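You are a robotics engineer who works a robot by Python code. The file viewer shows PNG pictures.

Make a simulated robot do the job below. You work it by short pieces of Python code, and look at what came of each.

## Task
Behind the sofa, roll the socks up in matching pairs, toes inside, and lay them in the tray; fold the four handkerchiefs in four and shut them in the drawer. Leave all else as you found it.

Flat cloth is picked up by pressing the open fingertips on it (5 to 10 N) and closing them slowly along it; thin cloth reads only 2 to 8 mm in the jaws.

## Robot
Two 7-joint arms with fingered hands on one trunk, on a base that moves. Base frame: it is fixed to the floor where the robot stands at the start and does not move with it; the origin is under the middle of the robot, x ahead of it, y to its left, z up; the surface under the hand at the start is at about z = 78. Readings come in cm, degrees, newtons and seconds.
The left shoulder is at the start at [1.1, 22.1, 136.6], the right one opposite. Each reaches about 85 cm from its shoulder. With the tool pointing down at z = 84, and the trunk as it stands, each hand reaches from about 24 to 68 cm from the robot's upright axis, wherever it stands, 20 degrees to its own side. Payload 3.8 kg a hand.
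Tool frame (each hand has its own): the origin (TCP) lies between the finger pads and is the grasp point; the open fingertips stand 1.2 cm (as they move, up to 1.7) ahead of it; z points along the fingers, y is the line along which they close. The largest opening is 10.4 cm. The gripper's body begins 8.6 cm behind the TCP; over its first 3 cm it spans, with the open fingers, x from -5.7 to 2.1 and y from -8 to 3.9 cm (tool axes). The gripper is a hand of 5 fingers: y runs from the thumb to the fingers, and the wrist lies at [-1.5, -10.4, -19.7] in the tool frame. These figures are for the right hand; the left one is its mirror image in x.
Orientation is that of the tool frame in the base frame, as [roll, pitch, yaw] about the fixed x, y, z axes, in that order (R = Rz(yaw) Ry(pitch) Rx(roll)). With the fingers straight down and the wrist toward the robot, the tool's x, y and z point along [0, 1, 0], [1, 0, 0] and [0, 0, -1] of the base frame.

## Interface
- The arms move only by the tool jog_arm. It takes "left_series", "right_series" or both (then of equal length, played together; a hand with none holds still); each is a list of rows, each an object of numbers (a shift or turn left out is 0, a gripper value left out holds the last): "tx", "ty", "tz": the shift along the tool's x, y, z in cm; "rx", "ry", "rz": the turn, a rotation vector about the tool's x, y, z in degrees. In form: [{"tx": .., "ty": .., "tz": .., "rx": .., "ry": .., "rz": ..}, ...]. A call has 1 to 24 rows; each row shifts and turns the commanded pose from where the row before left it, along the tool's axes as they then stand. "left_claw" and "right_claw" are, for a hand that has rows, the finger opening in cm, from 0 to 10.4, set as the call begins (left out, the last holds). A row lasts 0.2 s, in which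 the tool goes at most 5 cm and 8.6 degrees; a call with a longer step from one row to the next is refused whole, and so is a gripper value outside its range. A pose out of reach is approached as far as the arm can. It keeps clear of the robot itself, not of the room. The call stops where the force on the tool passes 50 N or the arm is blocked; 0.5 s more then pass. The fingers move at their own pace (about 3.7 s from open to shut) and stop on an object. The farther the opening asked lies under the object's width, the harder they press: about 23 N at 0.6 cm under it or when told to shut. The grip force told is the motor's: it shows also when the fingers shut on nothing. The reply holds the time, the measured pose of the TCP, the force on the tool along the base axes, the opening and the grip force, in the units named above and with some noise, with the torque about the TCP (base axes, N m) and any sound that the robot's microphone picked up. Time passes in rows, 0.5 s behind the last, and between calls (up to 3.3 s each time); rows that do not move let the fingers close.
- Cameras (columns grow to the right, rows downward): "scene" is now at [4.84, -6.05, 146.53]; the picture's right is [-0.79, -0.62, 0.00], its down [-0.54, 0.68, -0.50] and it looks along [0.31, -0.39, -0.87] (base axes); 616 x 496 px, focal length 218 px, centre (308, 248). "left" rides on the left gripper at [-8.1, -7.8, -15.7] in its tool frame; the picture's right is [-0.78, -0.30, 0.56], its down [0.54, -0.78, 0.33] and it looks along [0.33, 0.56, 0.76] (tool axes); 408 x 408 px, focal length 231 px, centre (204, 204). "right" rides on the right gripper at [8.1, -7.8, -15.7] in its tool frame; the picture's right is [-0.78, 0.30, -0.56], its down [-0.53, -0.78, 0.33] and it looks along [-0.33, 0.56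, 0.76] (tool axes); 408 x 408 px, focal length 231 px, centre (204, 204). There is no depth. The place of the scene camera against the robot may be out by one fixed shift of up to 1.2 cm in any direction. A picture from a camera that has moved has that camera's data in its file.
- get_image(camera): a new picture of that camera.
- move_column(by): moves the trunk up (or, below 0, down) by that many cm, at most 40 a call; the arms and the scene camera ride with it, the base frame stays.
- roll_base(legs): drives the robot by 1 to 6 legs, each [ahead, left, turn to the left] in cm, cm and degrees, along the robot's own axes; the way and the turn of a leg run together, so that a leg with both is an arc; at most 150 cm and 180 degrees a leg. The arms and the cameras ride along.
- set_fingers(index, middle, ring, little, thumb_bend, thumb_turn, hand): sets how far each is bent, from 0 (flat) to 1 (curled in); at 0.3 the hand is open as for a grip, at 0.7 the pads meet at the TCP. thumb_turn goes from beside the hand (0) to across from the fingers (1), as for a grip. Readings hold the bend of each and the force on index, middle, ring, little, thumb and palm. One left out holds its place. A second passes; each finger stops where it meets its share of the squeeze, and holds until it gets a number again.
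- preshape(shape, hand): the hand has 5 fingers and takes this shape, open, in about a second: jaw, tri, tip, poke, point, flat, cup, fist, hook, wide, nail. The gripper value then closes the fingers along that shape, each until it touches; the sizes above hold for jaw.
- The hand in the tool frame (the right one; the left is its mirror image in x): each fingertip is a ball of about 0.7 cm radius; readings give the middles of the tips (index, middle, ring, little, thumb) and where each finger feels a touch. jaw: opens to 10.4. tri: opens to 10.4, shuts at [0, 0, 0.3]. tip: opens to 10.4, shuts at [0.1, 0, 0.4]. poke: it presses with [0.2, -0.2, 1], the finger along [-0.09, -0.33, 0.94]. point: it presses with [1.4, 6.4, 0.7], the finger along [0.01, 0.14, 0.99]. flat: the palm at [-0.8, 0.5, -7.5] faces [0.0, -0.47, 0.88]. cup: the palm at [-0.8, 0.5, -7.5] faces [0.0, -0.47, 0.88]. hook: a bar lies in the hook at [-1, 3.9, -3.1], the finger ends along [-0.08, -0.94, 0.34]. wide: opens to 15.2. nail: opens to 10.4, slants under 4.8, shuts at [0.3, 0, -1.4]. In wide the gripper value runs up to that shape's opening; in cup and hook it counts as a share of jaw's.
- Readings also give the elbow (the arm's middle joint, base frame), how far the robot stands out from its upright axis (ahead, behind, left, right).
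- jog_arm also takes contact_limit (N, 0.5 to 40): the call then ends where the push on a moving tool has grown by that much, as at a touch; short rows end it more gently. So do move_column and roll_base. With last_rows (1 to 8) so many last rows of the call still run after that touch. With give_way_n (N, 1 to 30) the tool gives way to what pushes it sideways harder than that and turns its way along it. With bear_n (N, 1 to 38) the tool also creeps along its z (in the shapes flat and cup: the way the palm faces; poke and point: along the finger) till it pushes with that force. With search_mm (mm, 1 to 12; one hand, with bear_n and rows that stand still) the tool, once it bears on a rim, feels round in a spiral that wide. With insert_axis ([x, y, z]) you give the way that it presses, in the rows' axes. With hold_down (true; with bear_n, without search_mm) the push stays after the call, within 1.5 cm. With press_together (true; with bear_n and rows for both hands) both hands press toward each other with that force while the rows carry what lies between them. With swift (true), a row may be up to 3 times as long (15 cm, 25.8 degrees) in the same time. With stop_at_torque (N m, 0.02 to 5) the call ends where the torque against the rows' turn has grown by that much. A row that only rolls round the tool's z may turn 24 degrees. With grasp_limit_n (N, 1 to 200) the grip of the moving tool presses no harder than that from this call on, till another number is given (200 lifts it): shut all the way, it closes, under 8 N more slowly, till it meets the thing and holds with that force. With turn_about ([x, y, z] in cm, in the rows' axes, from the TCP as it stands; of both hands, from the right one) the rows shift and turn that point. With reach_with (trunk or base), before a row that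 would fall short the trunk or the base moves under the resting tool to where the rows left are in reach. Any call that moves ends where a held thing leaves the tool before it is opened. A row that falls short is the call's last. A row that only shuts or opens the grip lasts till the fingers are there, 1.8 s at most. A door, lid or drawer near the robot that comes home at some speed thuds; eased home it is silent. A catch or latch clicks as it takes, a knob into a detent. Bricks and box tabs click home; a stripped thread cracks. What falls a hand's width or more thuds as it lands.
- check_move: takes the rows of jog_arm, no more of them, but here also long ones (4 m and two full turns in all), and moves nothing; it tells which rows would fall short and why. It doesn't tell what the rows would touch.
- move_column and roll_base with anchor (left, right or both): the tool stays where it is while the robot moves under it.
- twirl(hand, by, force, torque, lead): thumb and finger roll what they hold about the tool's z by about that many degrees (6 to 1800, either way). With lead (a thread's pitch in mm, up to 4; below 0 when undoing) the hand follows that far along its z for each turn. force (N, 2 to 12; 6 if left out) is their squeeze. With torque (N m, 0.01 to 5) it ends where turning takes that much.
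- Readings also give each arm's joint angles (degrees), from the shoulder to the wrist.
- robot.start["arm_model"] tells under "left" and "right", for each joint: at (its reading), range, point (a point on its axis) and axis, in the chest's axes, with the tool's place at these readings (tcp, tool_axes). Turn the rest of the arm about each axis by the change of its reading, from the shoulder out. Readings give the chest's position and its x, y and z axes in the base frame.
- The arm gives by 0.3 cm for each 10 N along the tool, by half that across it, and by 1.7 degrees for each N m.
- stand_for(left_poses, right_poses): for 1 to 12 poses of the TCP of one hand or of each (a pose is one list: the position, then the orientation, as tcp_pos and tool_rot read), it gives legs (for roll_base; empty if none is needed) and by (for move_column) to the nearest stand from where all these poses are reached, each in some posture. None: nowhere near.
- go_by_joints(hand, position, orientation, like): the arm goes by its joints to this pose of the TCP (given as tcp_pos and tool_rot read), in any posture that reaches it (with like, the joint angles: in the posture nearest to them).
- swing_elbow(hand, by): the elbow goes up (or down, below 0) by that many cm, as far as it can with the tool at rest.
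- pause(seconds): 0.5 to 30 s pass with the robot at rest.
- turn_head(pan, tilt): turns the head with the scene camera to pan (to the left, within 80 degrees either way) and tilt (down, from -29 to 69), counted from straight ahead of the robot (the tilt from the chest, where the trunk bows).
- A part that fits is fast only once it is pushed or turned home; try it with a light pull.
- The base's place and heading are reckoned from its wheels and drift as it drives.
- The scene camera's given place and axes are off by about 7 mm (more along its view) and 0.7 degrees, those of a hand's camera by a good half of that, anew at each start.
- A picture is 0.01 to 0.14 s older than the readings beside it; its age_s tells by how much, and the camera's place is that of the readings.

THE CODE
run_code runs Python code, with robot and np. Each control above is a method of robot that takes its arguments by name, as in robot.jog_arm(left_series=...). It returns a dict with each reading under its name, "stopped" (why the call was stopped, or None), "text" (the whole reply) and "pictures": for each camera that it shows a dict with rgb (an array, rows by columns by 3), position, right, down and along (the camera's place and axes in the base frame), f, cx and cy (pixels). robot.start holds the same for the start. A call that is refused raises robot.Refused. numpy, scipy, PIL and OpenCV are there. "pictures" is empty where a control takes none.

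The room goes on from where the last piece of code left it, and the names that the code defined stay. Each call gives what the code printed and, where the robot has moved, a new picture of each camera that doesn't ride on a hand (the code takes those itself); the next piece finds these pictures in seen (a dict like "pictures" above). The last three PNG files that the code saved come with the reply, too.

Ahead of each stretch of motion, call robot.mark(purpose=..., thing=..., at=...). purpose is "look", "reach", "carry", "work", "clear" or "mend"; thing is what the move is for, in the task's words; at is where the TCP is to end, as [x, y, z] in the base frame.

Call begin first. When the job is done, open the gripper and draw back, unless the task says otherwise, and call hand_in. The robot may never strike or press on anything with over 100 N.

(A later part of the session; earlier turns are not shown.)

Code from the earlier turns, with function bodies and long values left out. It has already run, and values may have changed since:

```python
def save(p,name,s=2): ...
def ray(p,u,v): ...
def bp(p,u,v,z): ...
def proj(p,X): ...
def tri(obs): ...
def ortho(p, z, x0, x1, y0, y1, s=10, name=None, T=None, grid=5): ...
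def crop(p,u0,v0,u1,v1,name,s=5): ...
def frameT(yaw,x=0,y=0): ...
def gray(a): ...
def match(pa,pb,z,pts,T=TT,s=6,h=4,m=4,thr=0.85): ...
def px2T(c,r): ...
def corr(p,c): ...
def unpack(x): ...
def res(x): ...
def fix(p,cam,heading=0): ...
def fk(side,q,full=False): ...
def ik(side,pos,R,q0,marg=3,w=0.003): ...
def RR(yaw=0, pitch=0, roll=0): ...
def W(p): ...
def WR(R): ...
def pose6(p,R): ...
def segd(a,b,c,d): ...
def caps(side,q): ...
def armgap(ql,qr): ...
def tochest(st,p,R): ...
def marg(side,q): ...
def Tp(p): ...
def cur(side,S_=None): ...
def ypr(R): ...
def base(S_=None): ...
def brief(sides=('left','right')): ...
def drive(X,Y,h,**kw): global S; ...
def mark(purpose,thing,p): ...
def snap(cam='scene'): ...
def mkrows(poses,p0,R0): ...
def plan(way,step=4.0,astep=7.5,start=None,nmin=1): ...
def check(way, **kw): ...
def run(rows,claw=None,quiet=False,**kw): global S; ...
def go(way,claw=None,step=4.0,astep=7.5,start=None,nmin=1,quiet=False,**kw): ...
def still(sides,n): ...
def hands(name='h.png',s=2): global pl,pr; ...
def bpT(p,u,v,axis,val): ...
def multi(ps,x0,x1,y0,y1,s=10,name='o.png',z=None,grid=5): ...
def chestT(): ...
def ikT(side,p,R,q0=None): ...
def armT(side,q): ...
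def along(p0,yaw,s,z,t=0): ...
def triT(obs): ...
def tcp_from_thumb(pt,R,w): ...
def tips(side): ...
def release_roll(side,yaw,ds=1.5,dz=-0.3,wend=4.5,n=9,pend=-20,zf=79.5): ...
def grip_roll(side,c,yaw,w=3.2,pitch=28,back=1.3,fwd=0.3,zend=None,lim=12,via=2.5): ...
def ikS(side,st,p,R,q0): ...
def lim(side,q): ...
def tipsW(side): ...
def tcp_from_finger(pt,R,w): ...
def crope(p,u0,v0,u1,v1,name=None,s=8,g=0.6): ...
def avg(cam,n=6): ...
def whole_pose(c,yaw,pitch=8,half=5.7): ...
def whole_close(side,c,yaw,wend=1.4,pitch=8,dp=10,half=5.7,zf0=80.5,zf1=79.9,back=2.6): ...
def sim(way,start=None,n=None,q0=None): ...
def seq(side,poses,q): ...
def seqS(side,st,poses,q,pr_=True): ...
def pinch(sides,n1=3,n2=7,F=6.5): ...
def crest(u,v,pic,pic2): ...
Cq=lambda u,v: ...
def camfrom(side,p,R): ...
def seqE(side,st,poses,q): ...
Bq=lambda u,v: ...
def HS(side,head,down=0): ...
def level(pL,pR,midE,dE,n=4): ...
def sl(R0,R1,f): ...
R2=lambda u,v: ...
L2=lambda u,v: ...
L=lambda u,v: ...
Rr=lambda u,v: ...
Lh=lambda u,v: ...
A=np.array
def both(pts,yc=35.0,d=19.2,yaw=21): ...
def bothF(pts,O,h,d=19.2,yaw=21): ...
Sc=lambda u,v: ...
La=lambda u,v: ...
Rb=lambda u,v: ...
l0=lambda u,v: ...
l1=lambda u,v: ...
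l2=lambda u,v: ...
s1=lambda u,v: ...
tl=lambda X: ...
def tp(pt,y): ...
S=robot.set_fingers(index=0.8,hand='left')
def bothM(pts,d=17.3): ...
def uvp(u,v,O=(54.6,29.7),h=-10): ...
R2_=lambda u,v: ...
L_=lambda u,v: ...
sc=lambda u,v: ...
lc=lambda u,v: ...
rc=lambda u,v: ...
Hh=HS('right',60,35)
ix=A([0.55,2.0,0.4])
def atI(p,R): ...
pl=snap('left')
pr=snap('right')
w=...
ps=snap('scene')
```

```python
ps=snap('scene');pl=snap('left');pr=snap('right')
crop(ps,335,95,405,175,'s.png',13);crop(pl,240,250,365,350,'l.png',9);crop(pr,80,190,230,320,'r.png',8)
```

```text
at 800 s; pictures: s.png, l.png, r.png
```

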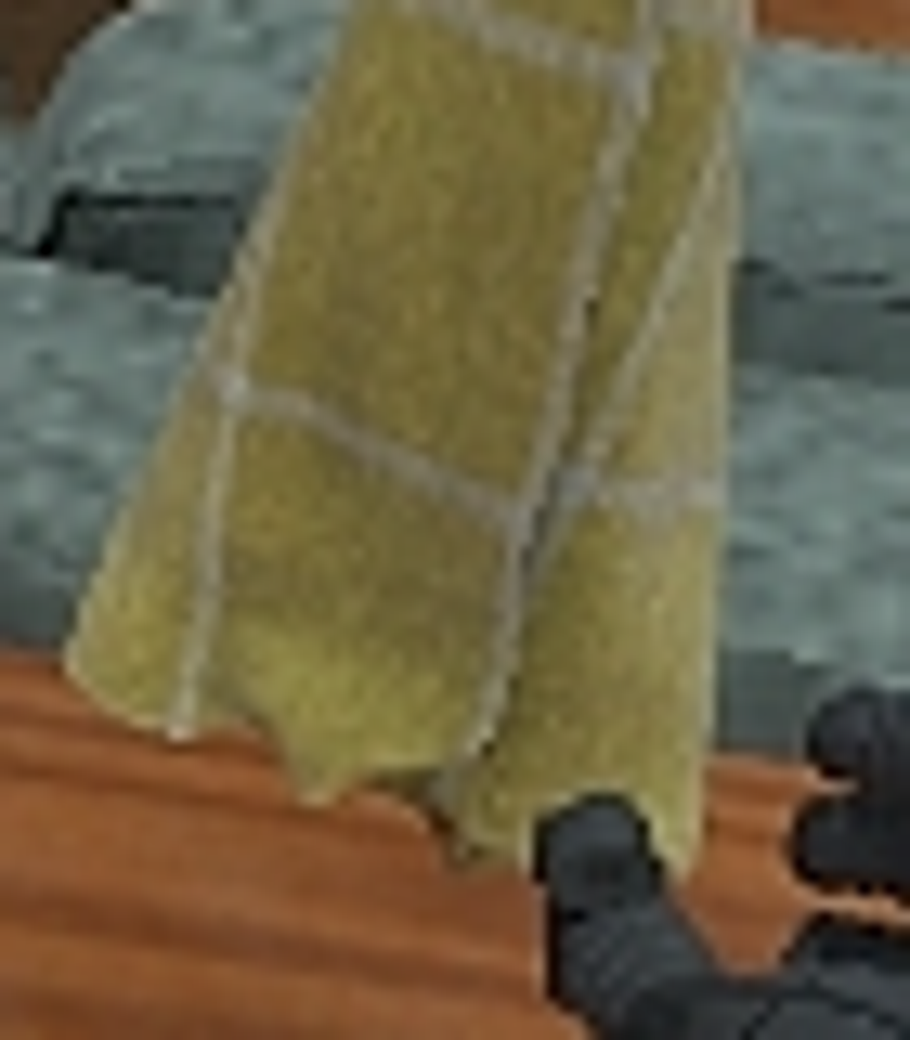

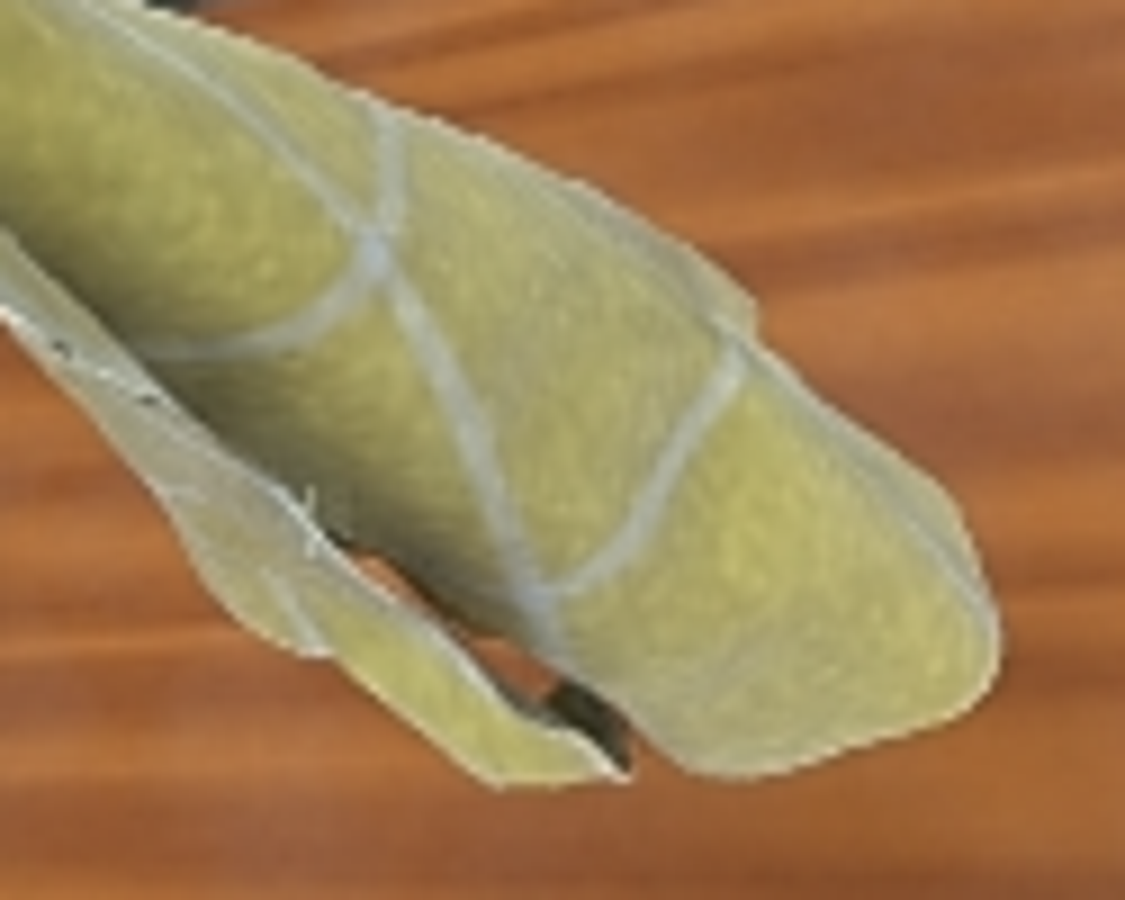

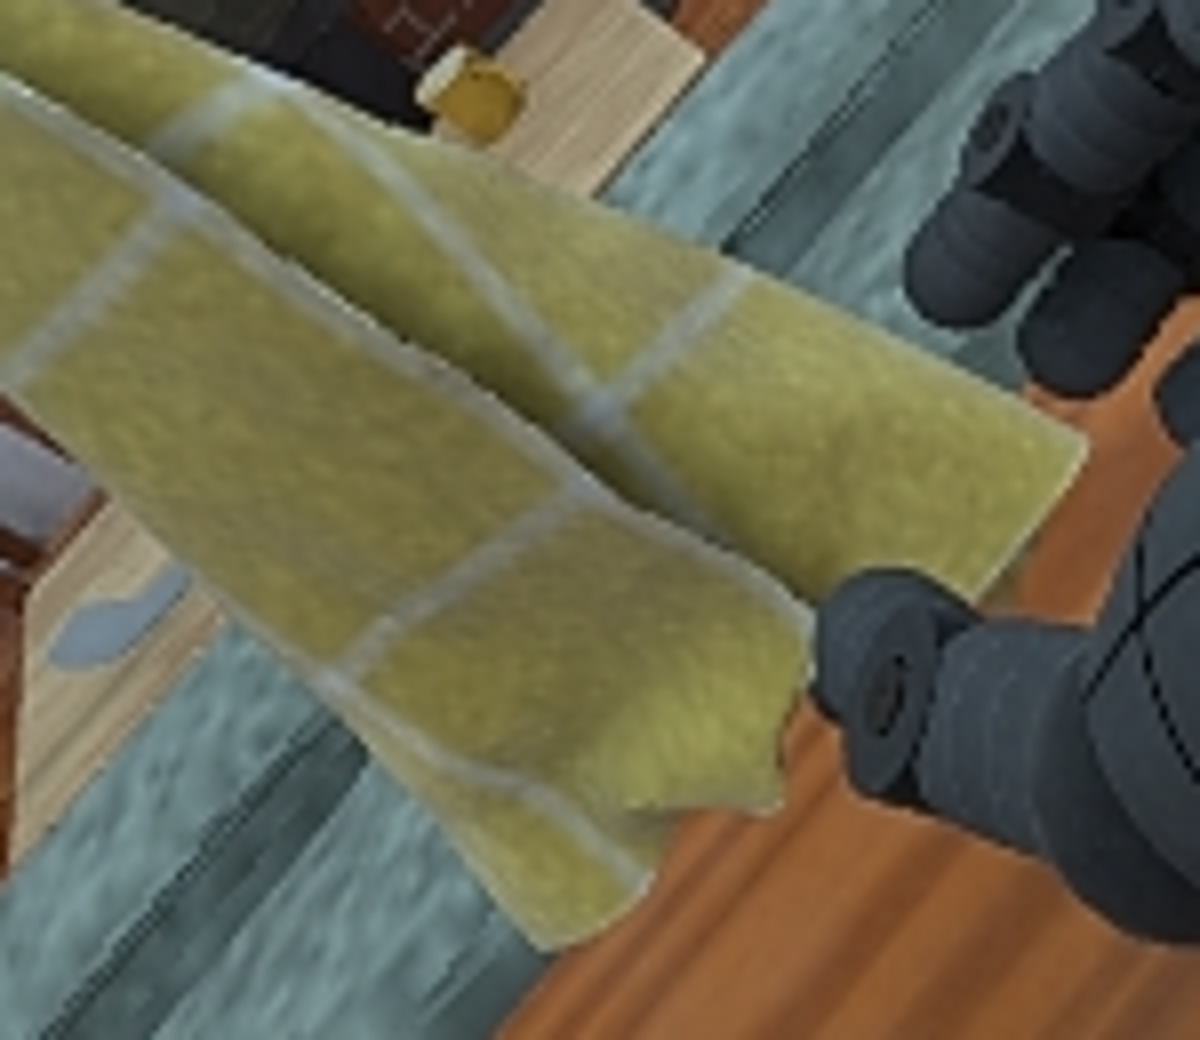

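```python
sc=lambda u,v:(ps,335+u/13,95+v/13);lc=lambda u,v:(pl,240+u/9,250+v/9);rc=lambda u,v:(pr,80+u/8,190+v/8)
print('hem12',triT([sc(645,75),rc(195,200)]))
print('hem18',triT([sc(528,522),rc(595,480)]))
print('hem bend',triT([sc(478,760),rc(815,625),lc(630,778)]))
print('bot',triT([sc(315,803),rc(782,803),lc(495,785)]))
print('x18',triT([sc(232,388),rc(340,685)]),'l6end',triT([sc(178,735),rc(645,890),lc(320,652)]))
print('lobe x18',triT([sc(575,485),rc(600,412),lc(540,595)]))
print('lobe x12',triT([rc(270,88),lc(372,255)]))
print('lobe 18 ridge',triT([rc(742,272),lc(740,355),sc(722,497)]))
print('lobe bot',triT([sc(500,860),lc(720,775)]),triT([rc(1085,445),lc(995,630)]))
print('ear',triT([sc(460,862),lc(565,685)]),triT([sc(460,862),lc(628,750)]))
```

```text
hem12 (array([ 66.07,  29.89, 103.33]), np.float64(3.6))
hem18 (array([66.27, 29.98, 96.34]), np.float64(2.9))
hem bend (array([64.04, 29.78, 93.36]), np.float64(4.5))
bot (array([64.4 , 32.29, 91.64]), np.float64(4.7))
x18 (array([69.67, 35.45, 95.81]), np.float64(2.4)) l6end (array([66.5 , 35.1 , 91.05]), np.float64(4.3))
lobe x18 (array([65.3 , 29.26, 97.55]), np.float64(4.5))
lobe x12 (array([ 67.34,  28.37, 103.61]), np.float64(2.8))
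lobe 18 ridge (array([68.6 , 26.69, 95.61]), np.float64(3.6))
lobe bot (array([64.45, 29.31, 90.85]), np.float64(1.2)) (array([66.25, 25.23, 90.3 ]), np.float64(2.6))
ear (array([65.47, 30.65, 90.39]), np.float64(7.5)) (array([64.71, 30.27, 90.67]), np.float64(3.8))
at 800 s; pictures: none, as the robot has not moved
```

```python
tt=tips('right');print([proj(pl,W(x)).round(1) for x in tt],[proj(pr,W(x)).round(1) for x in tt[[0,4]]],[proj(ps,W(x)).round(1) for x in tt[[0,4]]])
crop(pl,300,350,408,408,'l.png',8)
print('hem12',triT([lc(305,520),rc(195,200)]),triT([lc(110,375),rc(195,200)]))
print('hem18',triT([lc(440,625),rc(595,480)]),triT([lc(380,585),rc(595,480)]))
print('bend',triT([rc(815,625),lc(630,778)]),'bot',triT([rc(782,803),lc(495,785)]))
print('l6end',triT([rc(645,890),lc(320,652)]))
print('lobe x18',triT([rc(600,412),lc(540,595)]))
```

```text
[array([365. , 386.2]), array([373.6, 393.7]), array([384.5, 403.6]), array([407.4, 423.1]), array([332.2, 419.4])] [array([199.4, 224.8]), array([190.3, 272.8])] [array([404.8, 150.2]), array([384.7, 158.8])]
hem12 (array([ 64.43,  29.44, 103.99]), np.float64(1.6)) (array([ 66.15,  30.62, 104.05]), np.float64(11.1))
hem18 (array([64.92, 30.07, 97.58]), np.float64(5.4)) (array([65.43, 30.48, 97.47]), np.float64(8.4))
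bend (array([63.87, 29.52, 93.87]), np.float64(2.2)) bot (array([64.18, 31.95, 92.18]), np.float64(2.2))
l6end (array([66.26, 34.74, 91.62]), np.float64(1.8))
lobe x18 (array([65.13, 28.99, 97.94]), np.float64(2.2))
at 800 s; pictures: l.png
```

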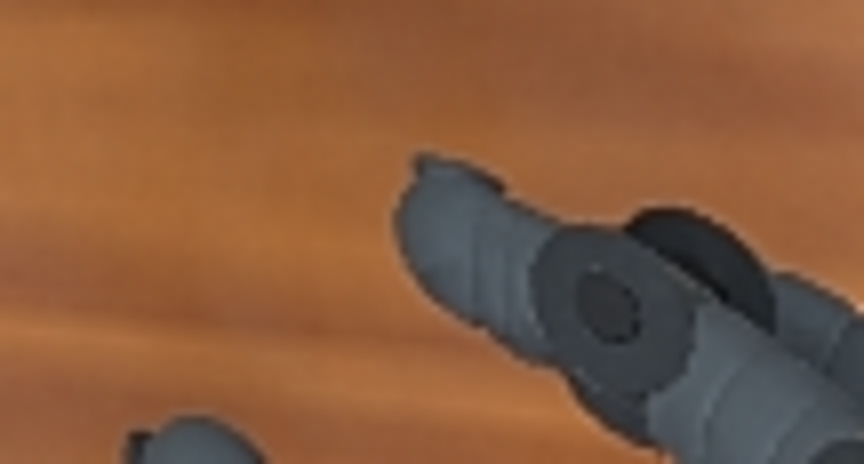

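```python
Hh=HS('right',32,8)
w={'right':[atI((62.5,25.3,100),Hh),atI((64.3,27.3,100.5),Hh)]}
Q=sim(w,n=3)
go(w,step=1.2,astep=5)
print(S['left_fingertips'],tips('right').round(1))
ps=snap('scene');pl=snap('left');pr=snap('right')
crop(ps,335,95,425,175,'s.png',11);crop(pl,240,240,390,360,'l.png',8);crop(pr,90,150,260,320,'r.png',7)
```

```text
0 r [61. 27. 99.] e0.0 21j4 [ 15  14 -41 123 -47 -63 138] gap 12.3
 1 r [ 63.  29. 100.] e0.0 27j4 [ 19   9 -42 117 -48 -63 138] gap 10.4
t 801.8 stopped: None base [ 7.4 30.   0.1] chest [  8.   29.9 116.6] bow 7.2
  right [62.91 28.81 99.88] ypr [-58.   -0.1  81.9] F [ 0.4 -0.1  0.5] w 2.83 g 0.0 ff [0.1, 0.0, 0.1, 0.0, 0.1, 0.0] q [20, 11, -43, 117, -47, -64, 140]
  ! right joints allow a turn about the tool's z of: [50.0, -240.0]
[[-0.67, 0.01, 0.32], [1.23, 0.19, 0.57], [2.75, -0.04, 0.06], [4.32, 0.23, -1.2], [0.22, -0.25, 0.08]] [[ 64.5  27.4 100.4]
 [ 64.2  27.2  98.7]
 [ 63.7  26.9  97.2]
 [ 62.6  25.8  95.8]
 [ 62.   30.8  99.8]]
at 802 s; pictures: scene, s.png, l.png, r.png
```

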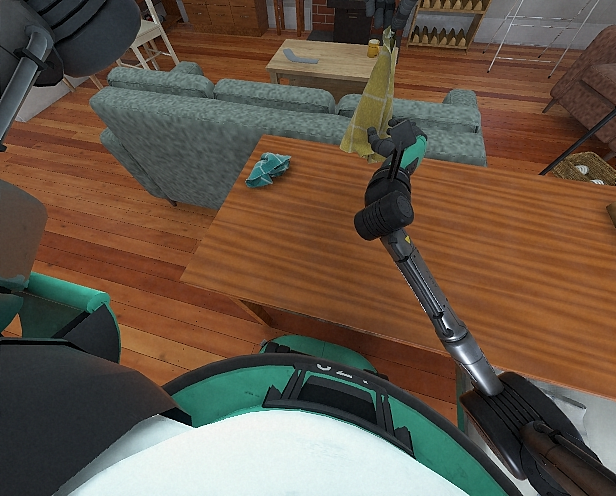

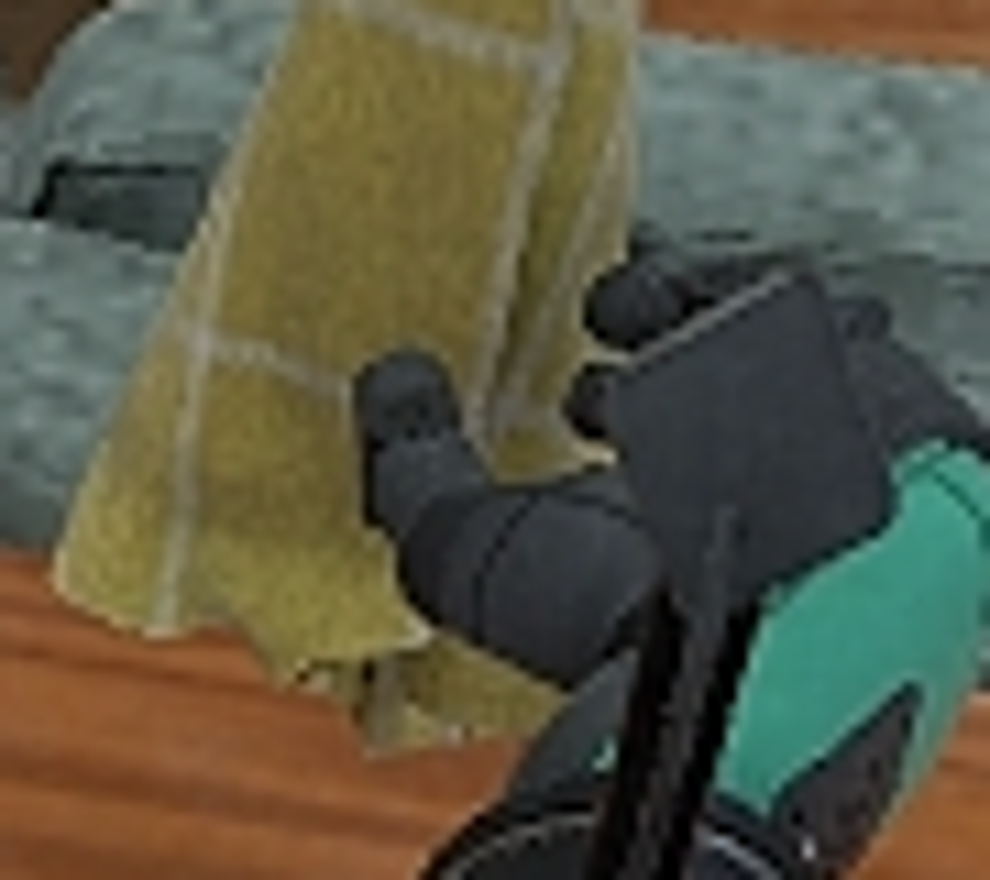

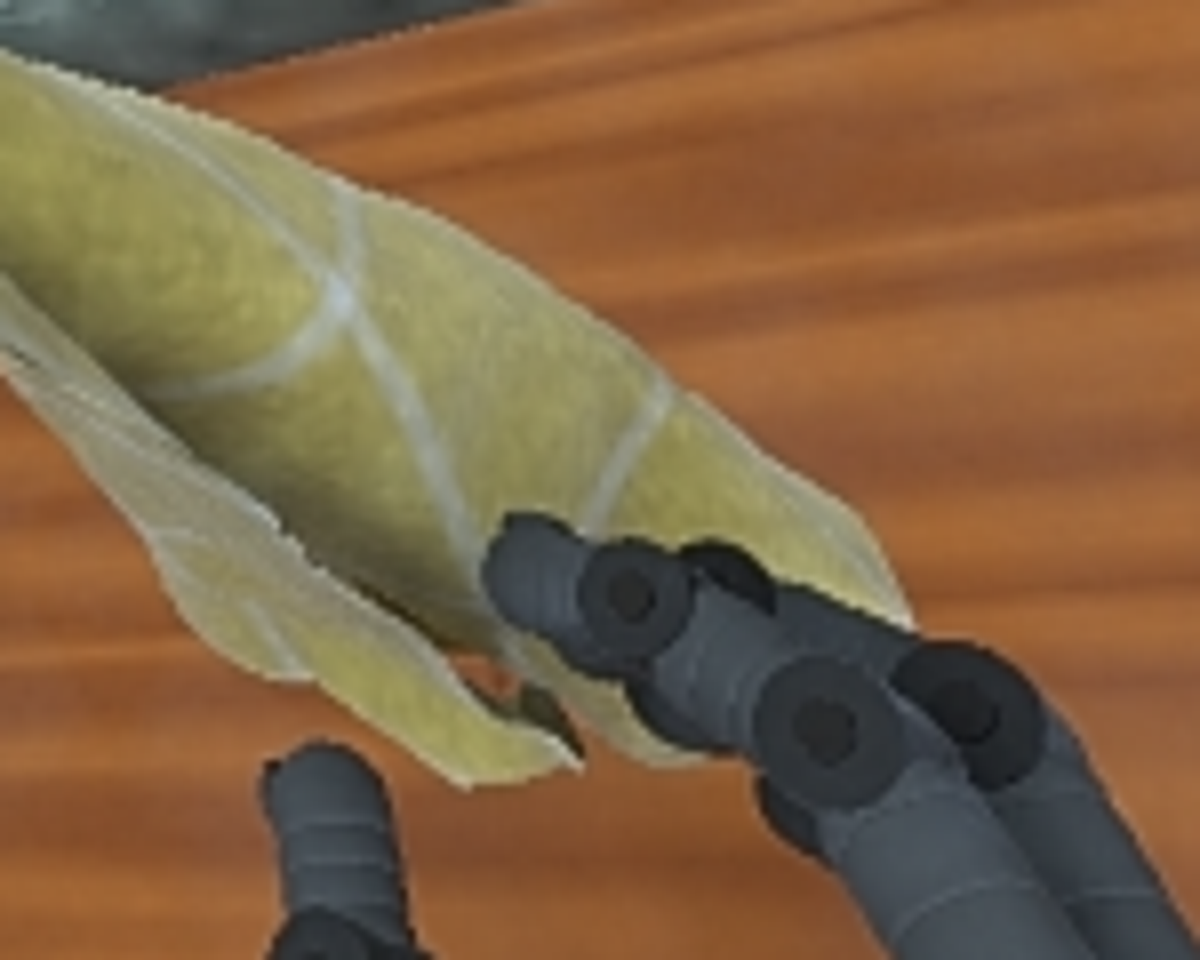

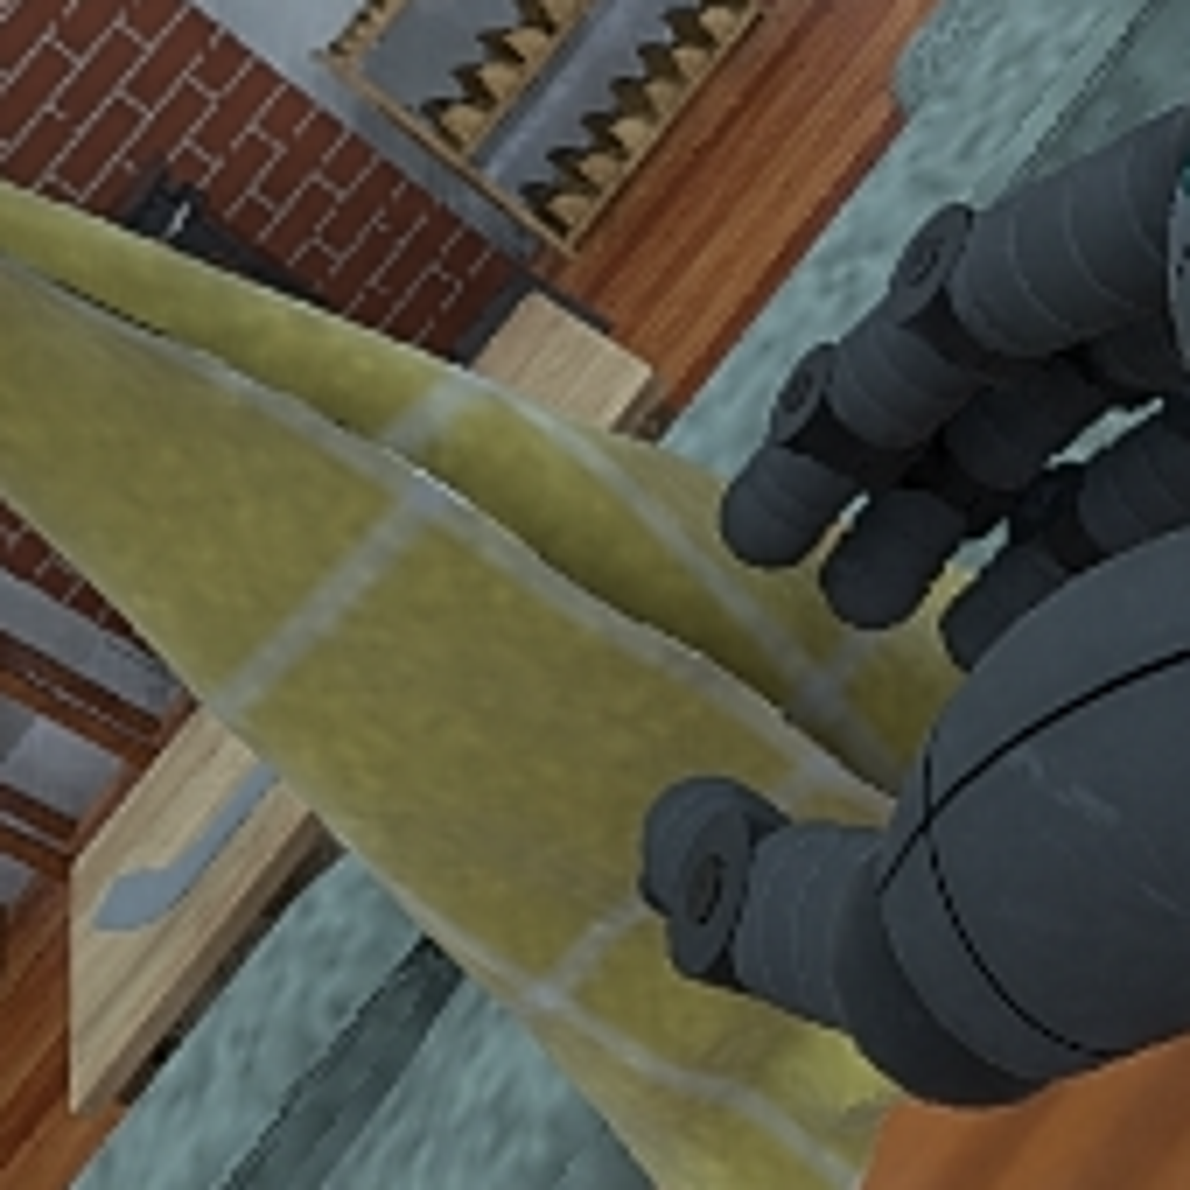

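```python
def tie(p,obs):
    # shift camera so that known points project on the observed pixels
    from scipy.optimize import least_squares
    def f(d):
        q=dict(p);q['position']=np.array(p['position'])+d
        return np.r_[np.concatenate([proj(q,W(X))-np.array(uv) for X,uv in obs]),d*1.5]
    d=least_squares(f,np.zeros(3)).x;q=dict(p);q['position']=np.array(p['position'])+d;print('shift',d.round(2),f(d).round(1));return q
def epi(obsA,pB,poly):
    # intersect the ray of obsA with polyline poly (pixels) in camera pB
    o,d=ray(*obsA);best=None;P=np.array(poly,float)
    for t in np.arange(8,70,0.03):
        uv=proj(pB,o+d*t)
        for a,b in zip(P,P[1:]):
            s=np.clip((uv-a)@(b-a)/((b-a)@(b-a)),0,1);e=np.linalg.norm(a+s*(b-a)-uv)
            if best is None or e<best[0]: best=(e,t,a+s*(b-a))
    return Tp(o+d*best[1]).round(2),round(best[0],1)
tt=tips('right');lp=lambda u,v:(240+u/8,240+v/8);rc=lambda u,v:(pr,90+u/7,150+v/7)
pl2=tie(pl,[(tt[0],lp(540,570)),(tt[4],lp(325,800))])
hem=[lp(*x) for x in [(0,330),(110,415),(280,525),(330,575),(420,635),(470,700),(540,730),(580,770)]]
for pt in [(430,485),(620,625),(825,765)]: print('hem',epi(rc(*pt),pl2,hem))
print('lobe x12',triT([rc(470,385),(pl2,*lp(340,295))]),'x18',triT([rc(822,692),(pl2,*lp(490,610))]))
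print('lobe line',epi(rc(680,540),pl2,[lp(340,295),lp(430,450),lp(490,610)]))
print(tt.round(2))
```

```text
shift [-0.4  -0.01 -0.18] [-0.2 -0.1  0.2  0.1 -0.6 -0.  -0.3]
hem (array([ 64.19,  29.23, 104.26]), np.float64(0.0))
hem (array([ 64.02,  29.29, 101.42]), np.float64(0.0))
hem (array([63.5 , 29.22, 98.27]), np.float64(0.0))
lobe x12 (array([ 66.99,  28.2 , 103.74]), np.float64(0.4)) x18 (array([64.6 , 28.67, 98.26]), np.float64(1.0))
lobe line (array([ 64.93,  28.1 , 101.02]), np.float64(0.0))
[[ 64.48  27.38 100.4 ]
 [ 64.18  27.22  98.69]
 [ 63.69  26.88  97.16]
 [ 62.62  25.82  95.81]
 [ 62.05  30.75  99.83]]
at 802 s; pictures: none, as the robot has not moved
```

```python
Hh=HS('right',32,3)
w={'right':[atI((64.3,26.9,103),Hh),atI((65.1,28.3,105.8),Hh),atI((65.6,30.0,104.6),Hh),atI((65.6,30.7,102),Hh)]}
Q=sim(w,n=2)
go(w,step=1.2,astep=5)
print(S['left_fingertips'],tips('right').round(1))
ps=snap('scene');pl=snap('left');pr=snap('right')
crop(pl,220,220,390,360,'l.png',7);crop(pr,90,150,260,330,'r.png',6)
```

```text
0 r [ 63.  29. 103.] e0.0 26j4 [ 22  10 -42 118 -49 -63 141] gap 7.6
 2 r [ 64.  32. 101.] e0.0 26j7 [ 24   5 -45 110 -54 -62 146] gap 8.3
 2 r [ 64.  32. 101.] e0.0 26j7 [ 24   5 -45 110 -54 -62 146] gap 8.3
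t 804.1 stopped: None base [ 7.4 30.   0.1] chest [  8.   29.9 116.6] bow 7.2
  right [ 64.14  32.13 101.41] ypr [-57.8   0.1  86.7] F [0.6 0.  0.5] w 2.83 g 0.0 ff [0.0, 0.0, 0.0, 0.0, 0.0, 0.0] q [26, 8, -47, 110, -52, -64, 147]
  ! right joints allow a turn about the tool's z of: [50.0, -360.0]
[[-0.67, 0.01, 0.32], [1.23, 0.19, 0.57], [2.75, -0.04, 0.06], [4.32, 0.23, -1.2], [0.22, -0.25, 0.08]] [[ 65.7  30.7 102. ]
 [ 65.5  30.6 100.3]
 [ 65.1  30.3  98.7]
 [ 64.2  29.3  97.2]
 [ 63.3  34.1 101.4]]
at 805 s; pictures: scene, l.png, r.png
```

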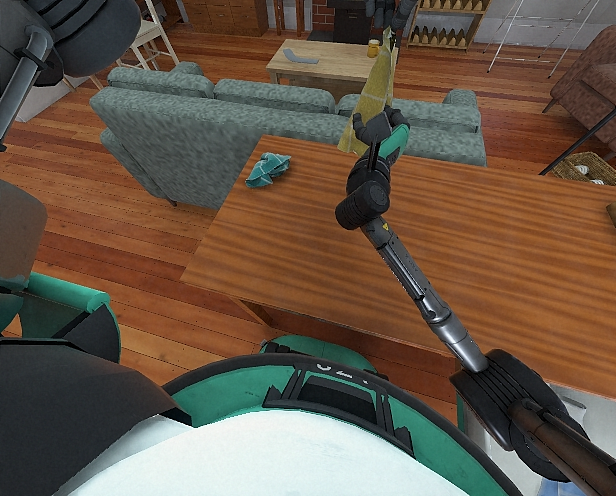

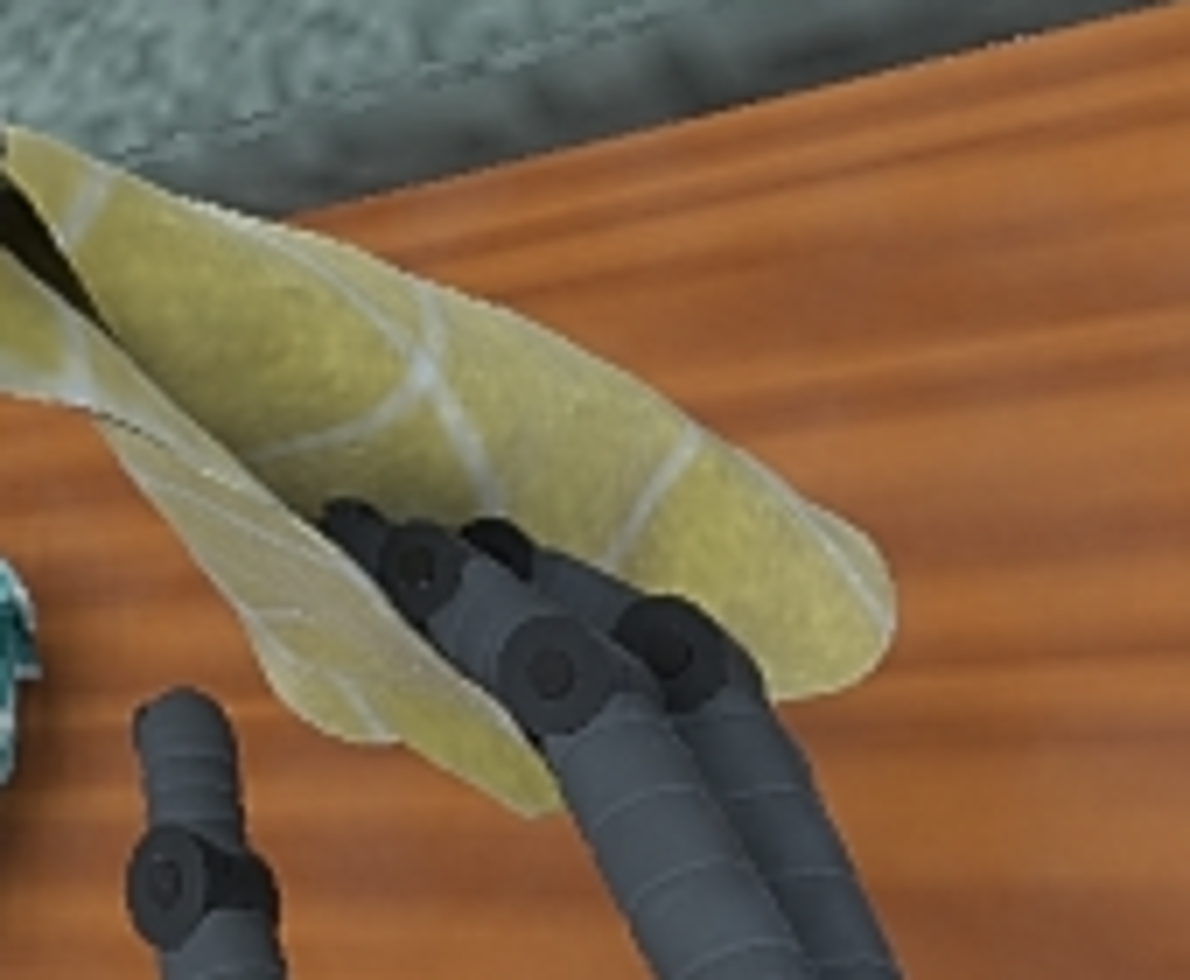

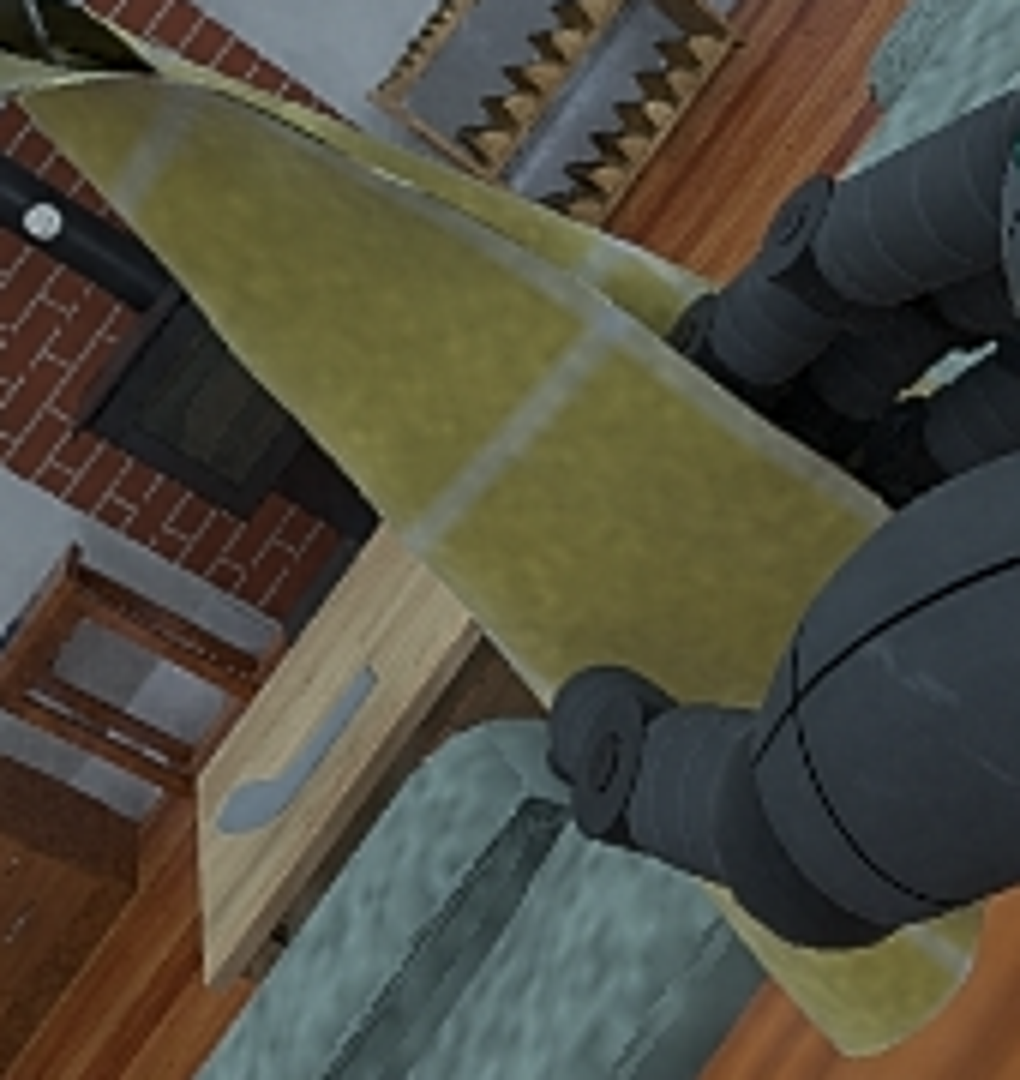

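```python
w={'right':[atI((65.2,30.9,98),HS('right',36,5)),atI((64.8,31.0,94.5),HS('right',40,6))]}
go(w,step=1.3,astep=4)
print(S['left_fingertips'],tips('right').round(1))
ps=snap('scene');pl=snap('left');pr=snap('right')
crop(pl,240,250,390,370,'l.png',8);crop(pr,110,160,260,320,'r.png',7);crop(ps,335,105,425,185,'s.png',11)
```

```text
t 806.1 stopped: None base [ 7.4 30.   0.1] chest [  7.9  29.9 116.6] bow 7.2
  right [63.21 32.25 94.04] ypr [-50.3   0.2  84.2] F [0.5 0.1 0.2] w 2.83 g 0.2 ff [0.1, 0.0, 0.0, 0.0, 0.0, 0.1] q [22, 15, -49, 108, -51, -54, 154]
  ! right joints allow a turn about the tool's z of: [100.0, -350.0]
[[-0.67, 0.01, 0.32], [1.23, 0.19, 0.57], [2.75, -0.04, 0.06], [4.32, 0.23, -1.2], [0.22, -0.25, 0.08]] [[64.9 31.  94.6]
 [64.7 30.9 92.9]
 [64.3 30.5 91.3]
 [63.5 29.3 89.9]
 [62.1 34.1 94. ]]
at 806 s; pictures: scene, l.png, r.png, s.png
```

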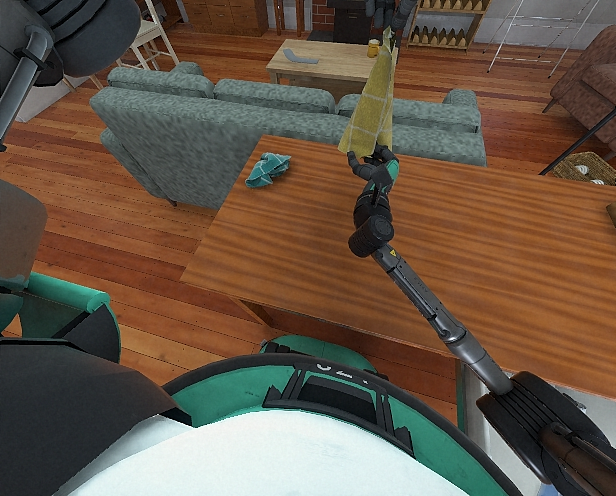

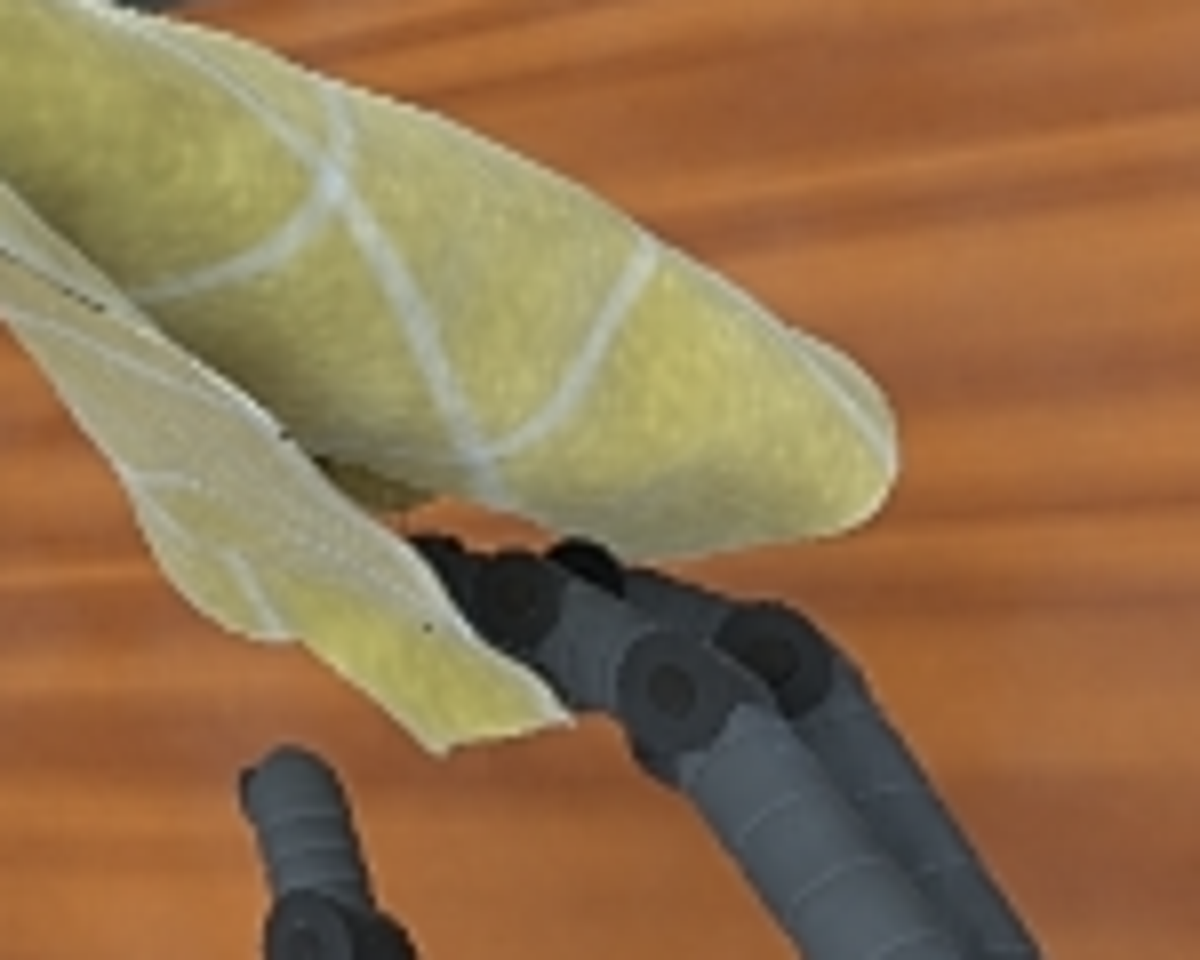

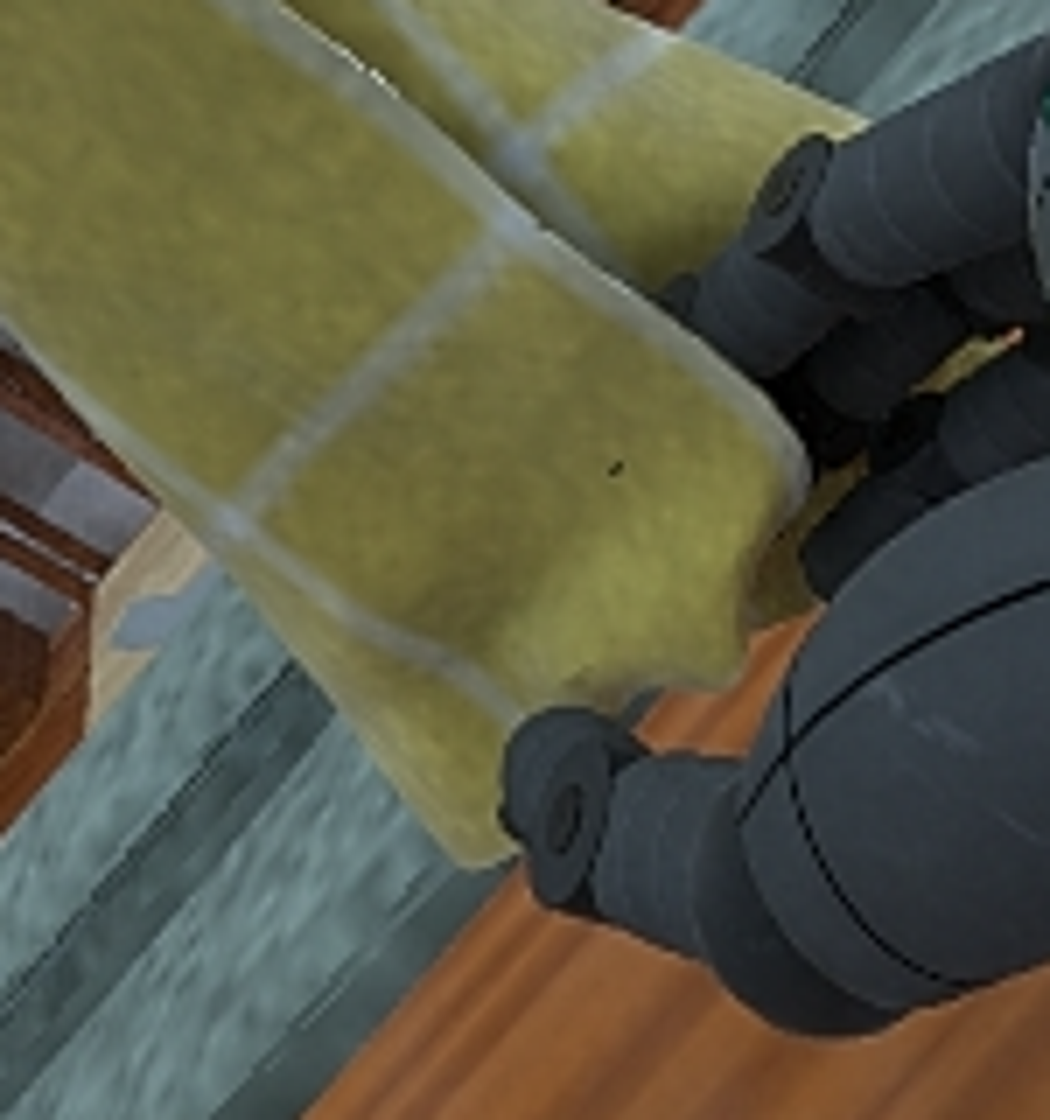

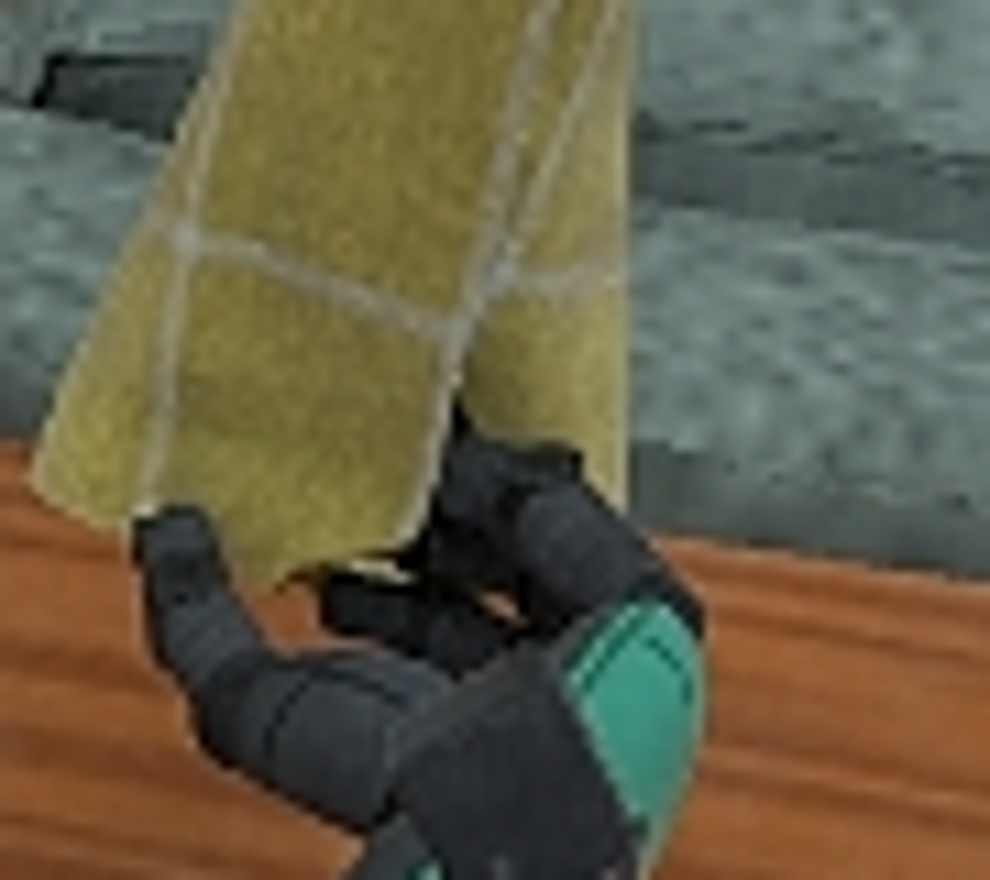

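```python
mark('work','yellow handkerchief, second corner',cur('right')[0])
run(still(['right'],6),claw={'right':0},grasp_limit_n=13,quiet=True);print(S['right_fingertips'],S['right_grasp_force'])
pL,RL=cur('left');pR,R_=cur('right');print(np.linalg.norm(pL-pR))
lv=level(pL,pR,(52,32,105),17.6,4)
RL1=RR(2,8,0);RR1=RR(21,8,0);Rm=RR(-15,6,45)
Rs=[sl(R_,Rm,0.5),Rm,sl(Rm,RR1,0.5),RR1]
way={'left':[(a,sl(RL,RL1,(i+1)/4)) for i,(a,b) in enumerate(lv)],'right':[(b,Rs[i]) for i,(a,b) in enumerate(lv)]}
Q=sim(way,n=2)
```

```text
[[0.19, 0.38, 0.39], [-1.01, -0.01, 0.47], [-2.77, -0.01, -0.02], [-4.32, 0.17, -1.19], [-0.03, -0.9, 0.37]] 12.7
20.26672642535049
 0 l [ 66.  32. 114.] e0.0 17j6 [109  21 -81  94  48 -98  80] r [62. 31. 94.] e0.0 26j7 [ 23  22 -49 114 -40 -54 146] gap 14.8
 2 l [ 64.  35. 113.] e0.0 17j6 [108  27 -80 101  50 -98  79] r [60. 29. 95.] e0.0 21j4 [ 29  35 -50 123 -19 -55 130] gap 13.4
 4 l [ 62.  37. 113.] e0.0 18j6 [107  33 -79 109  52 -97  79] r [59. 27. 96.] e0.0 15j4 [ 38  46 -51 129   4 -56 116] gap 11.6
 6 l [ 60.  38. 111.] e0.0 18j6 [106  39 -78 115  54 -97  79] r [57. 25. 98.] e0.0 13j4 [ 48  53 -51 131  27 -59  99] gap 7.9
 8 l [ 57.  40. 110.] e0.0 20j6 [104  44 -78 122  55 -95  78] r [ 56.  24. 100.] e0.0 11j4 [ 56  55 -52 133  38 -64  84] gap 5.6
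10 l [ 55.  40. 108.] e0.0 17j4 [102  48 -78 127  56 -94  79] r [ 54.  23. 102.] e0.0 11j4 [ 65  54 -53 133  46 -73  70] gap 3.3
12 l [ 53.  41. 106.] e0.0 12j4 [101  51 -78 132  56 -93  80] r [ 53.  23. 104.] e0.0 11j4 [ 73  50 -55 133  52 -82  58] gap 1.3
13 l [ 52.  41. 105.] e0.0 10j4 [100  53 -78 134  56 -92  80] r [ 52.  23. 105.] e0.0 12j4 [ 77  48 -56 132  55 -87  53] gap 0.7
at 810 s; pictures: scene
```

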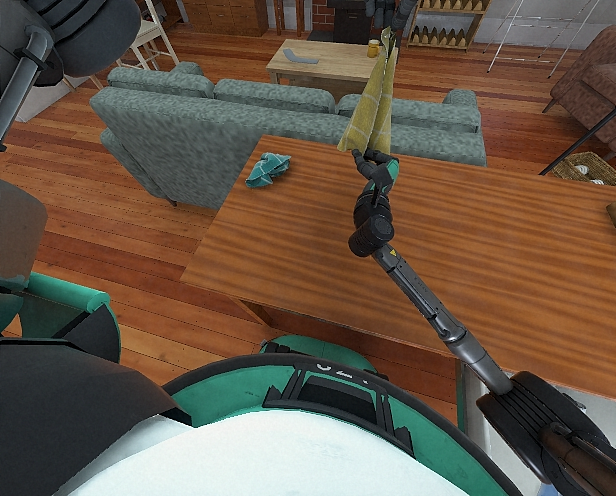

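```python
lv=level(pL,pR,(54,31,105),18.9,4)
RL1=RR(-14,8,0);RR1=RR(26,8,0);Rm=RR(-10,6,45)
Rs=[sl(R_,Rm,0.5),Rm,sl(Rm,RR1,0.5),RR1]
way={'left':[(a,sl(RL,RL1,(i+1)/4)) for i,(a,b) in enumerate(lv)],'right':[(b,Rs[i]) for i,(a,b) in enumerate(lv)]}
Q=sim(way,n=4)
if armgap(Q['left'],Q['right'])>3:
    mark('work','yellow handkerchief (spread by two corners)',lv[-1][0])
    go(way,step=3,astep=6.5)
    print(S['left_fingertips'],S['right_fingertips'])
    ps=snap('scene');hands();crop(ps,270,50,500,260,'s.png',5)
```

```text
0 l [ 66.  32. 114.] e0.0 18j6 [109  21 -81  93  48 -97  79] r [62. 31. 94.] e0.0 26j7 [ 24  22 -49 113 -41 -53 146] gap 15.0
 4 l [ 63.  36. 113.] e0.0 22j6 [107  33 -78 106  53 -93  74] r [60. 27. 96.] e0.0 18j4 [ 39  47 -52 126   2 -49 119] gap 13.0
 8 l [ 60.  39. 110.] e0.0 26j4 [104  45 -77 118  57 -87  68] r [57. 24. 99.] e0.0 16j4 [ 58  59 -56 128  42 -53  84] gap 8.6
12 l [ 56.  40. 107.] e0.0 17j4 [100  54 -76 127  59 -80  63] r [ 55.  22. 103.] e0.0 15j4 [ 73  57 -58 129  57 -68  56] gap 6.2
14 l [ 54.  40. 105.] e0.0 13j4 [ 98  58 -77 131  60 -77  61] r [ 54.  22. 105.] e0.0 16j4 [ 80  53 -59 128  61 -77  45] gap 5.5
t 813.8 stopped: None base [ 7.4 30.   0.1] chest [  7.9  30.  116.6] bow 7.2
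  left [ 53.93  40.45 105.05] ypr [-14.    7.6  -0.5] F [-0.2 -3.   0.4] w 0.0 g 13.4 ff [0.1, 0.0, 0.0, 0.0, 0.0, 0.0] q [96, 58, -75, 131, 61, -77, 60]
  right [ 53.96  21.62 104.94] ypr [25.8  7.9  0.2] F [ 0.3  2.2 -0.1] w 0.0 g 12.9 ff [0.0, 0.0, 0.0, 0.0, 0.0, 0.1] q [80, 53, -59, 128, 61, -78, 45]
  ! left joints allow a turn about the tool's z of: [220.0, -120.0]
  ! right joints allow a turn about the tool's z of: [130.0, -210.0]
[[-0.73, -0.02, 0.28], [1.28, 0.39, 0.48], [2.75, -0.04, 0.06], [4.32, 0.23, -1.2], [0.2, -0.12, 0.12]] [[0.19, 0.38, 0.39], [-1.01, -0.01, 0.47], [-2.77, -0.01, -0.02], [-4.32, 0.17, -1.19], [0.02, -0.9, 0.45]]
at 816 s; pictures: scene, h.png, s.png
```

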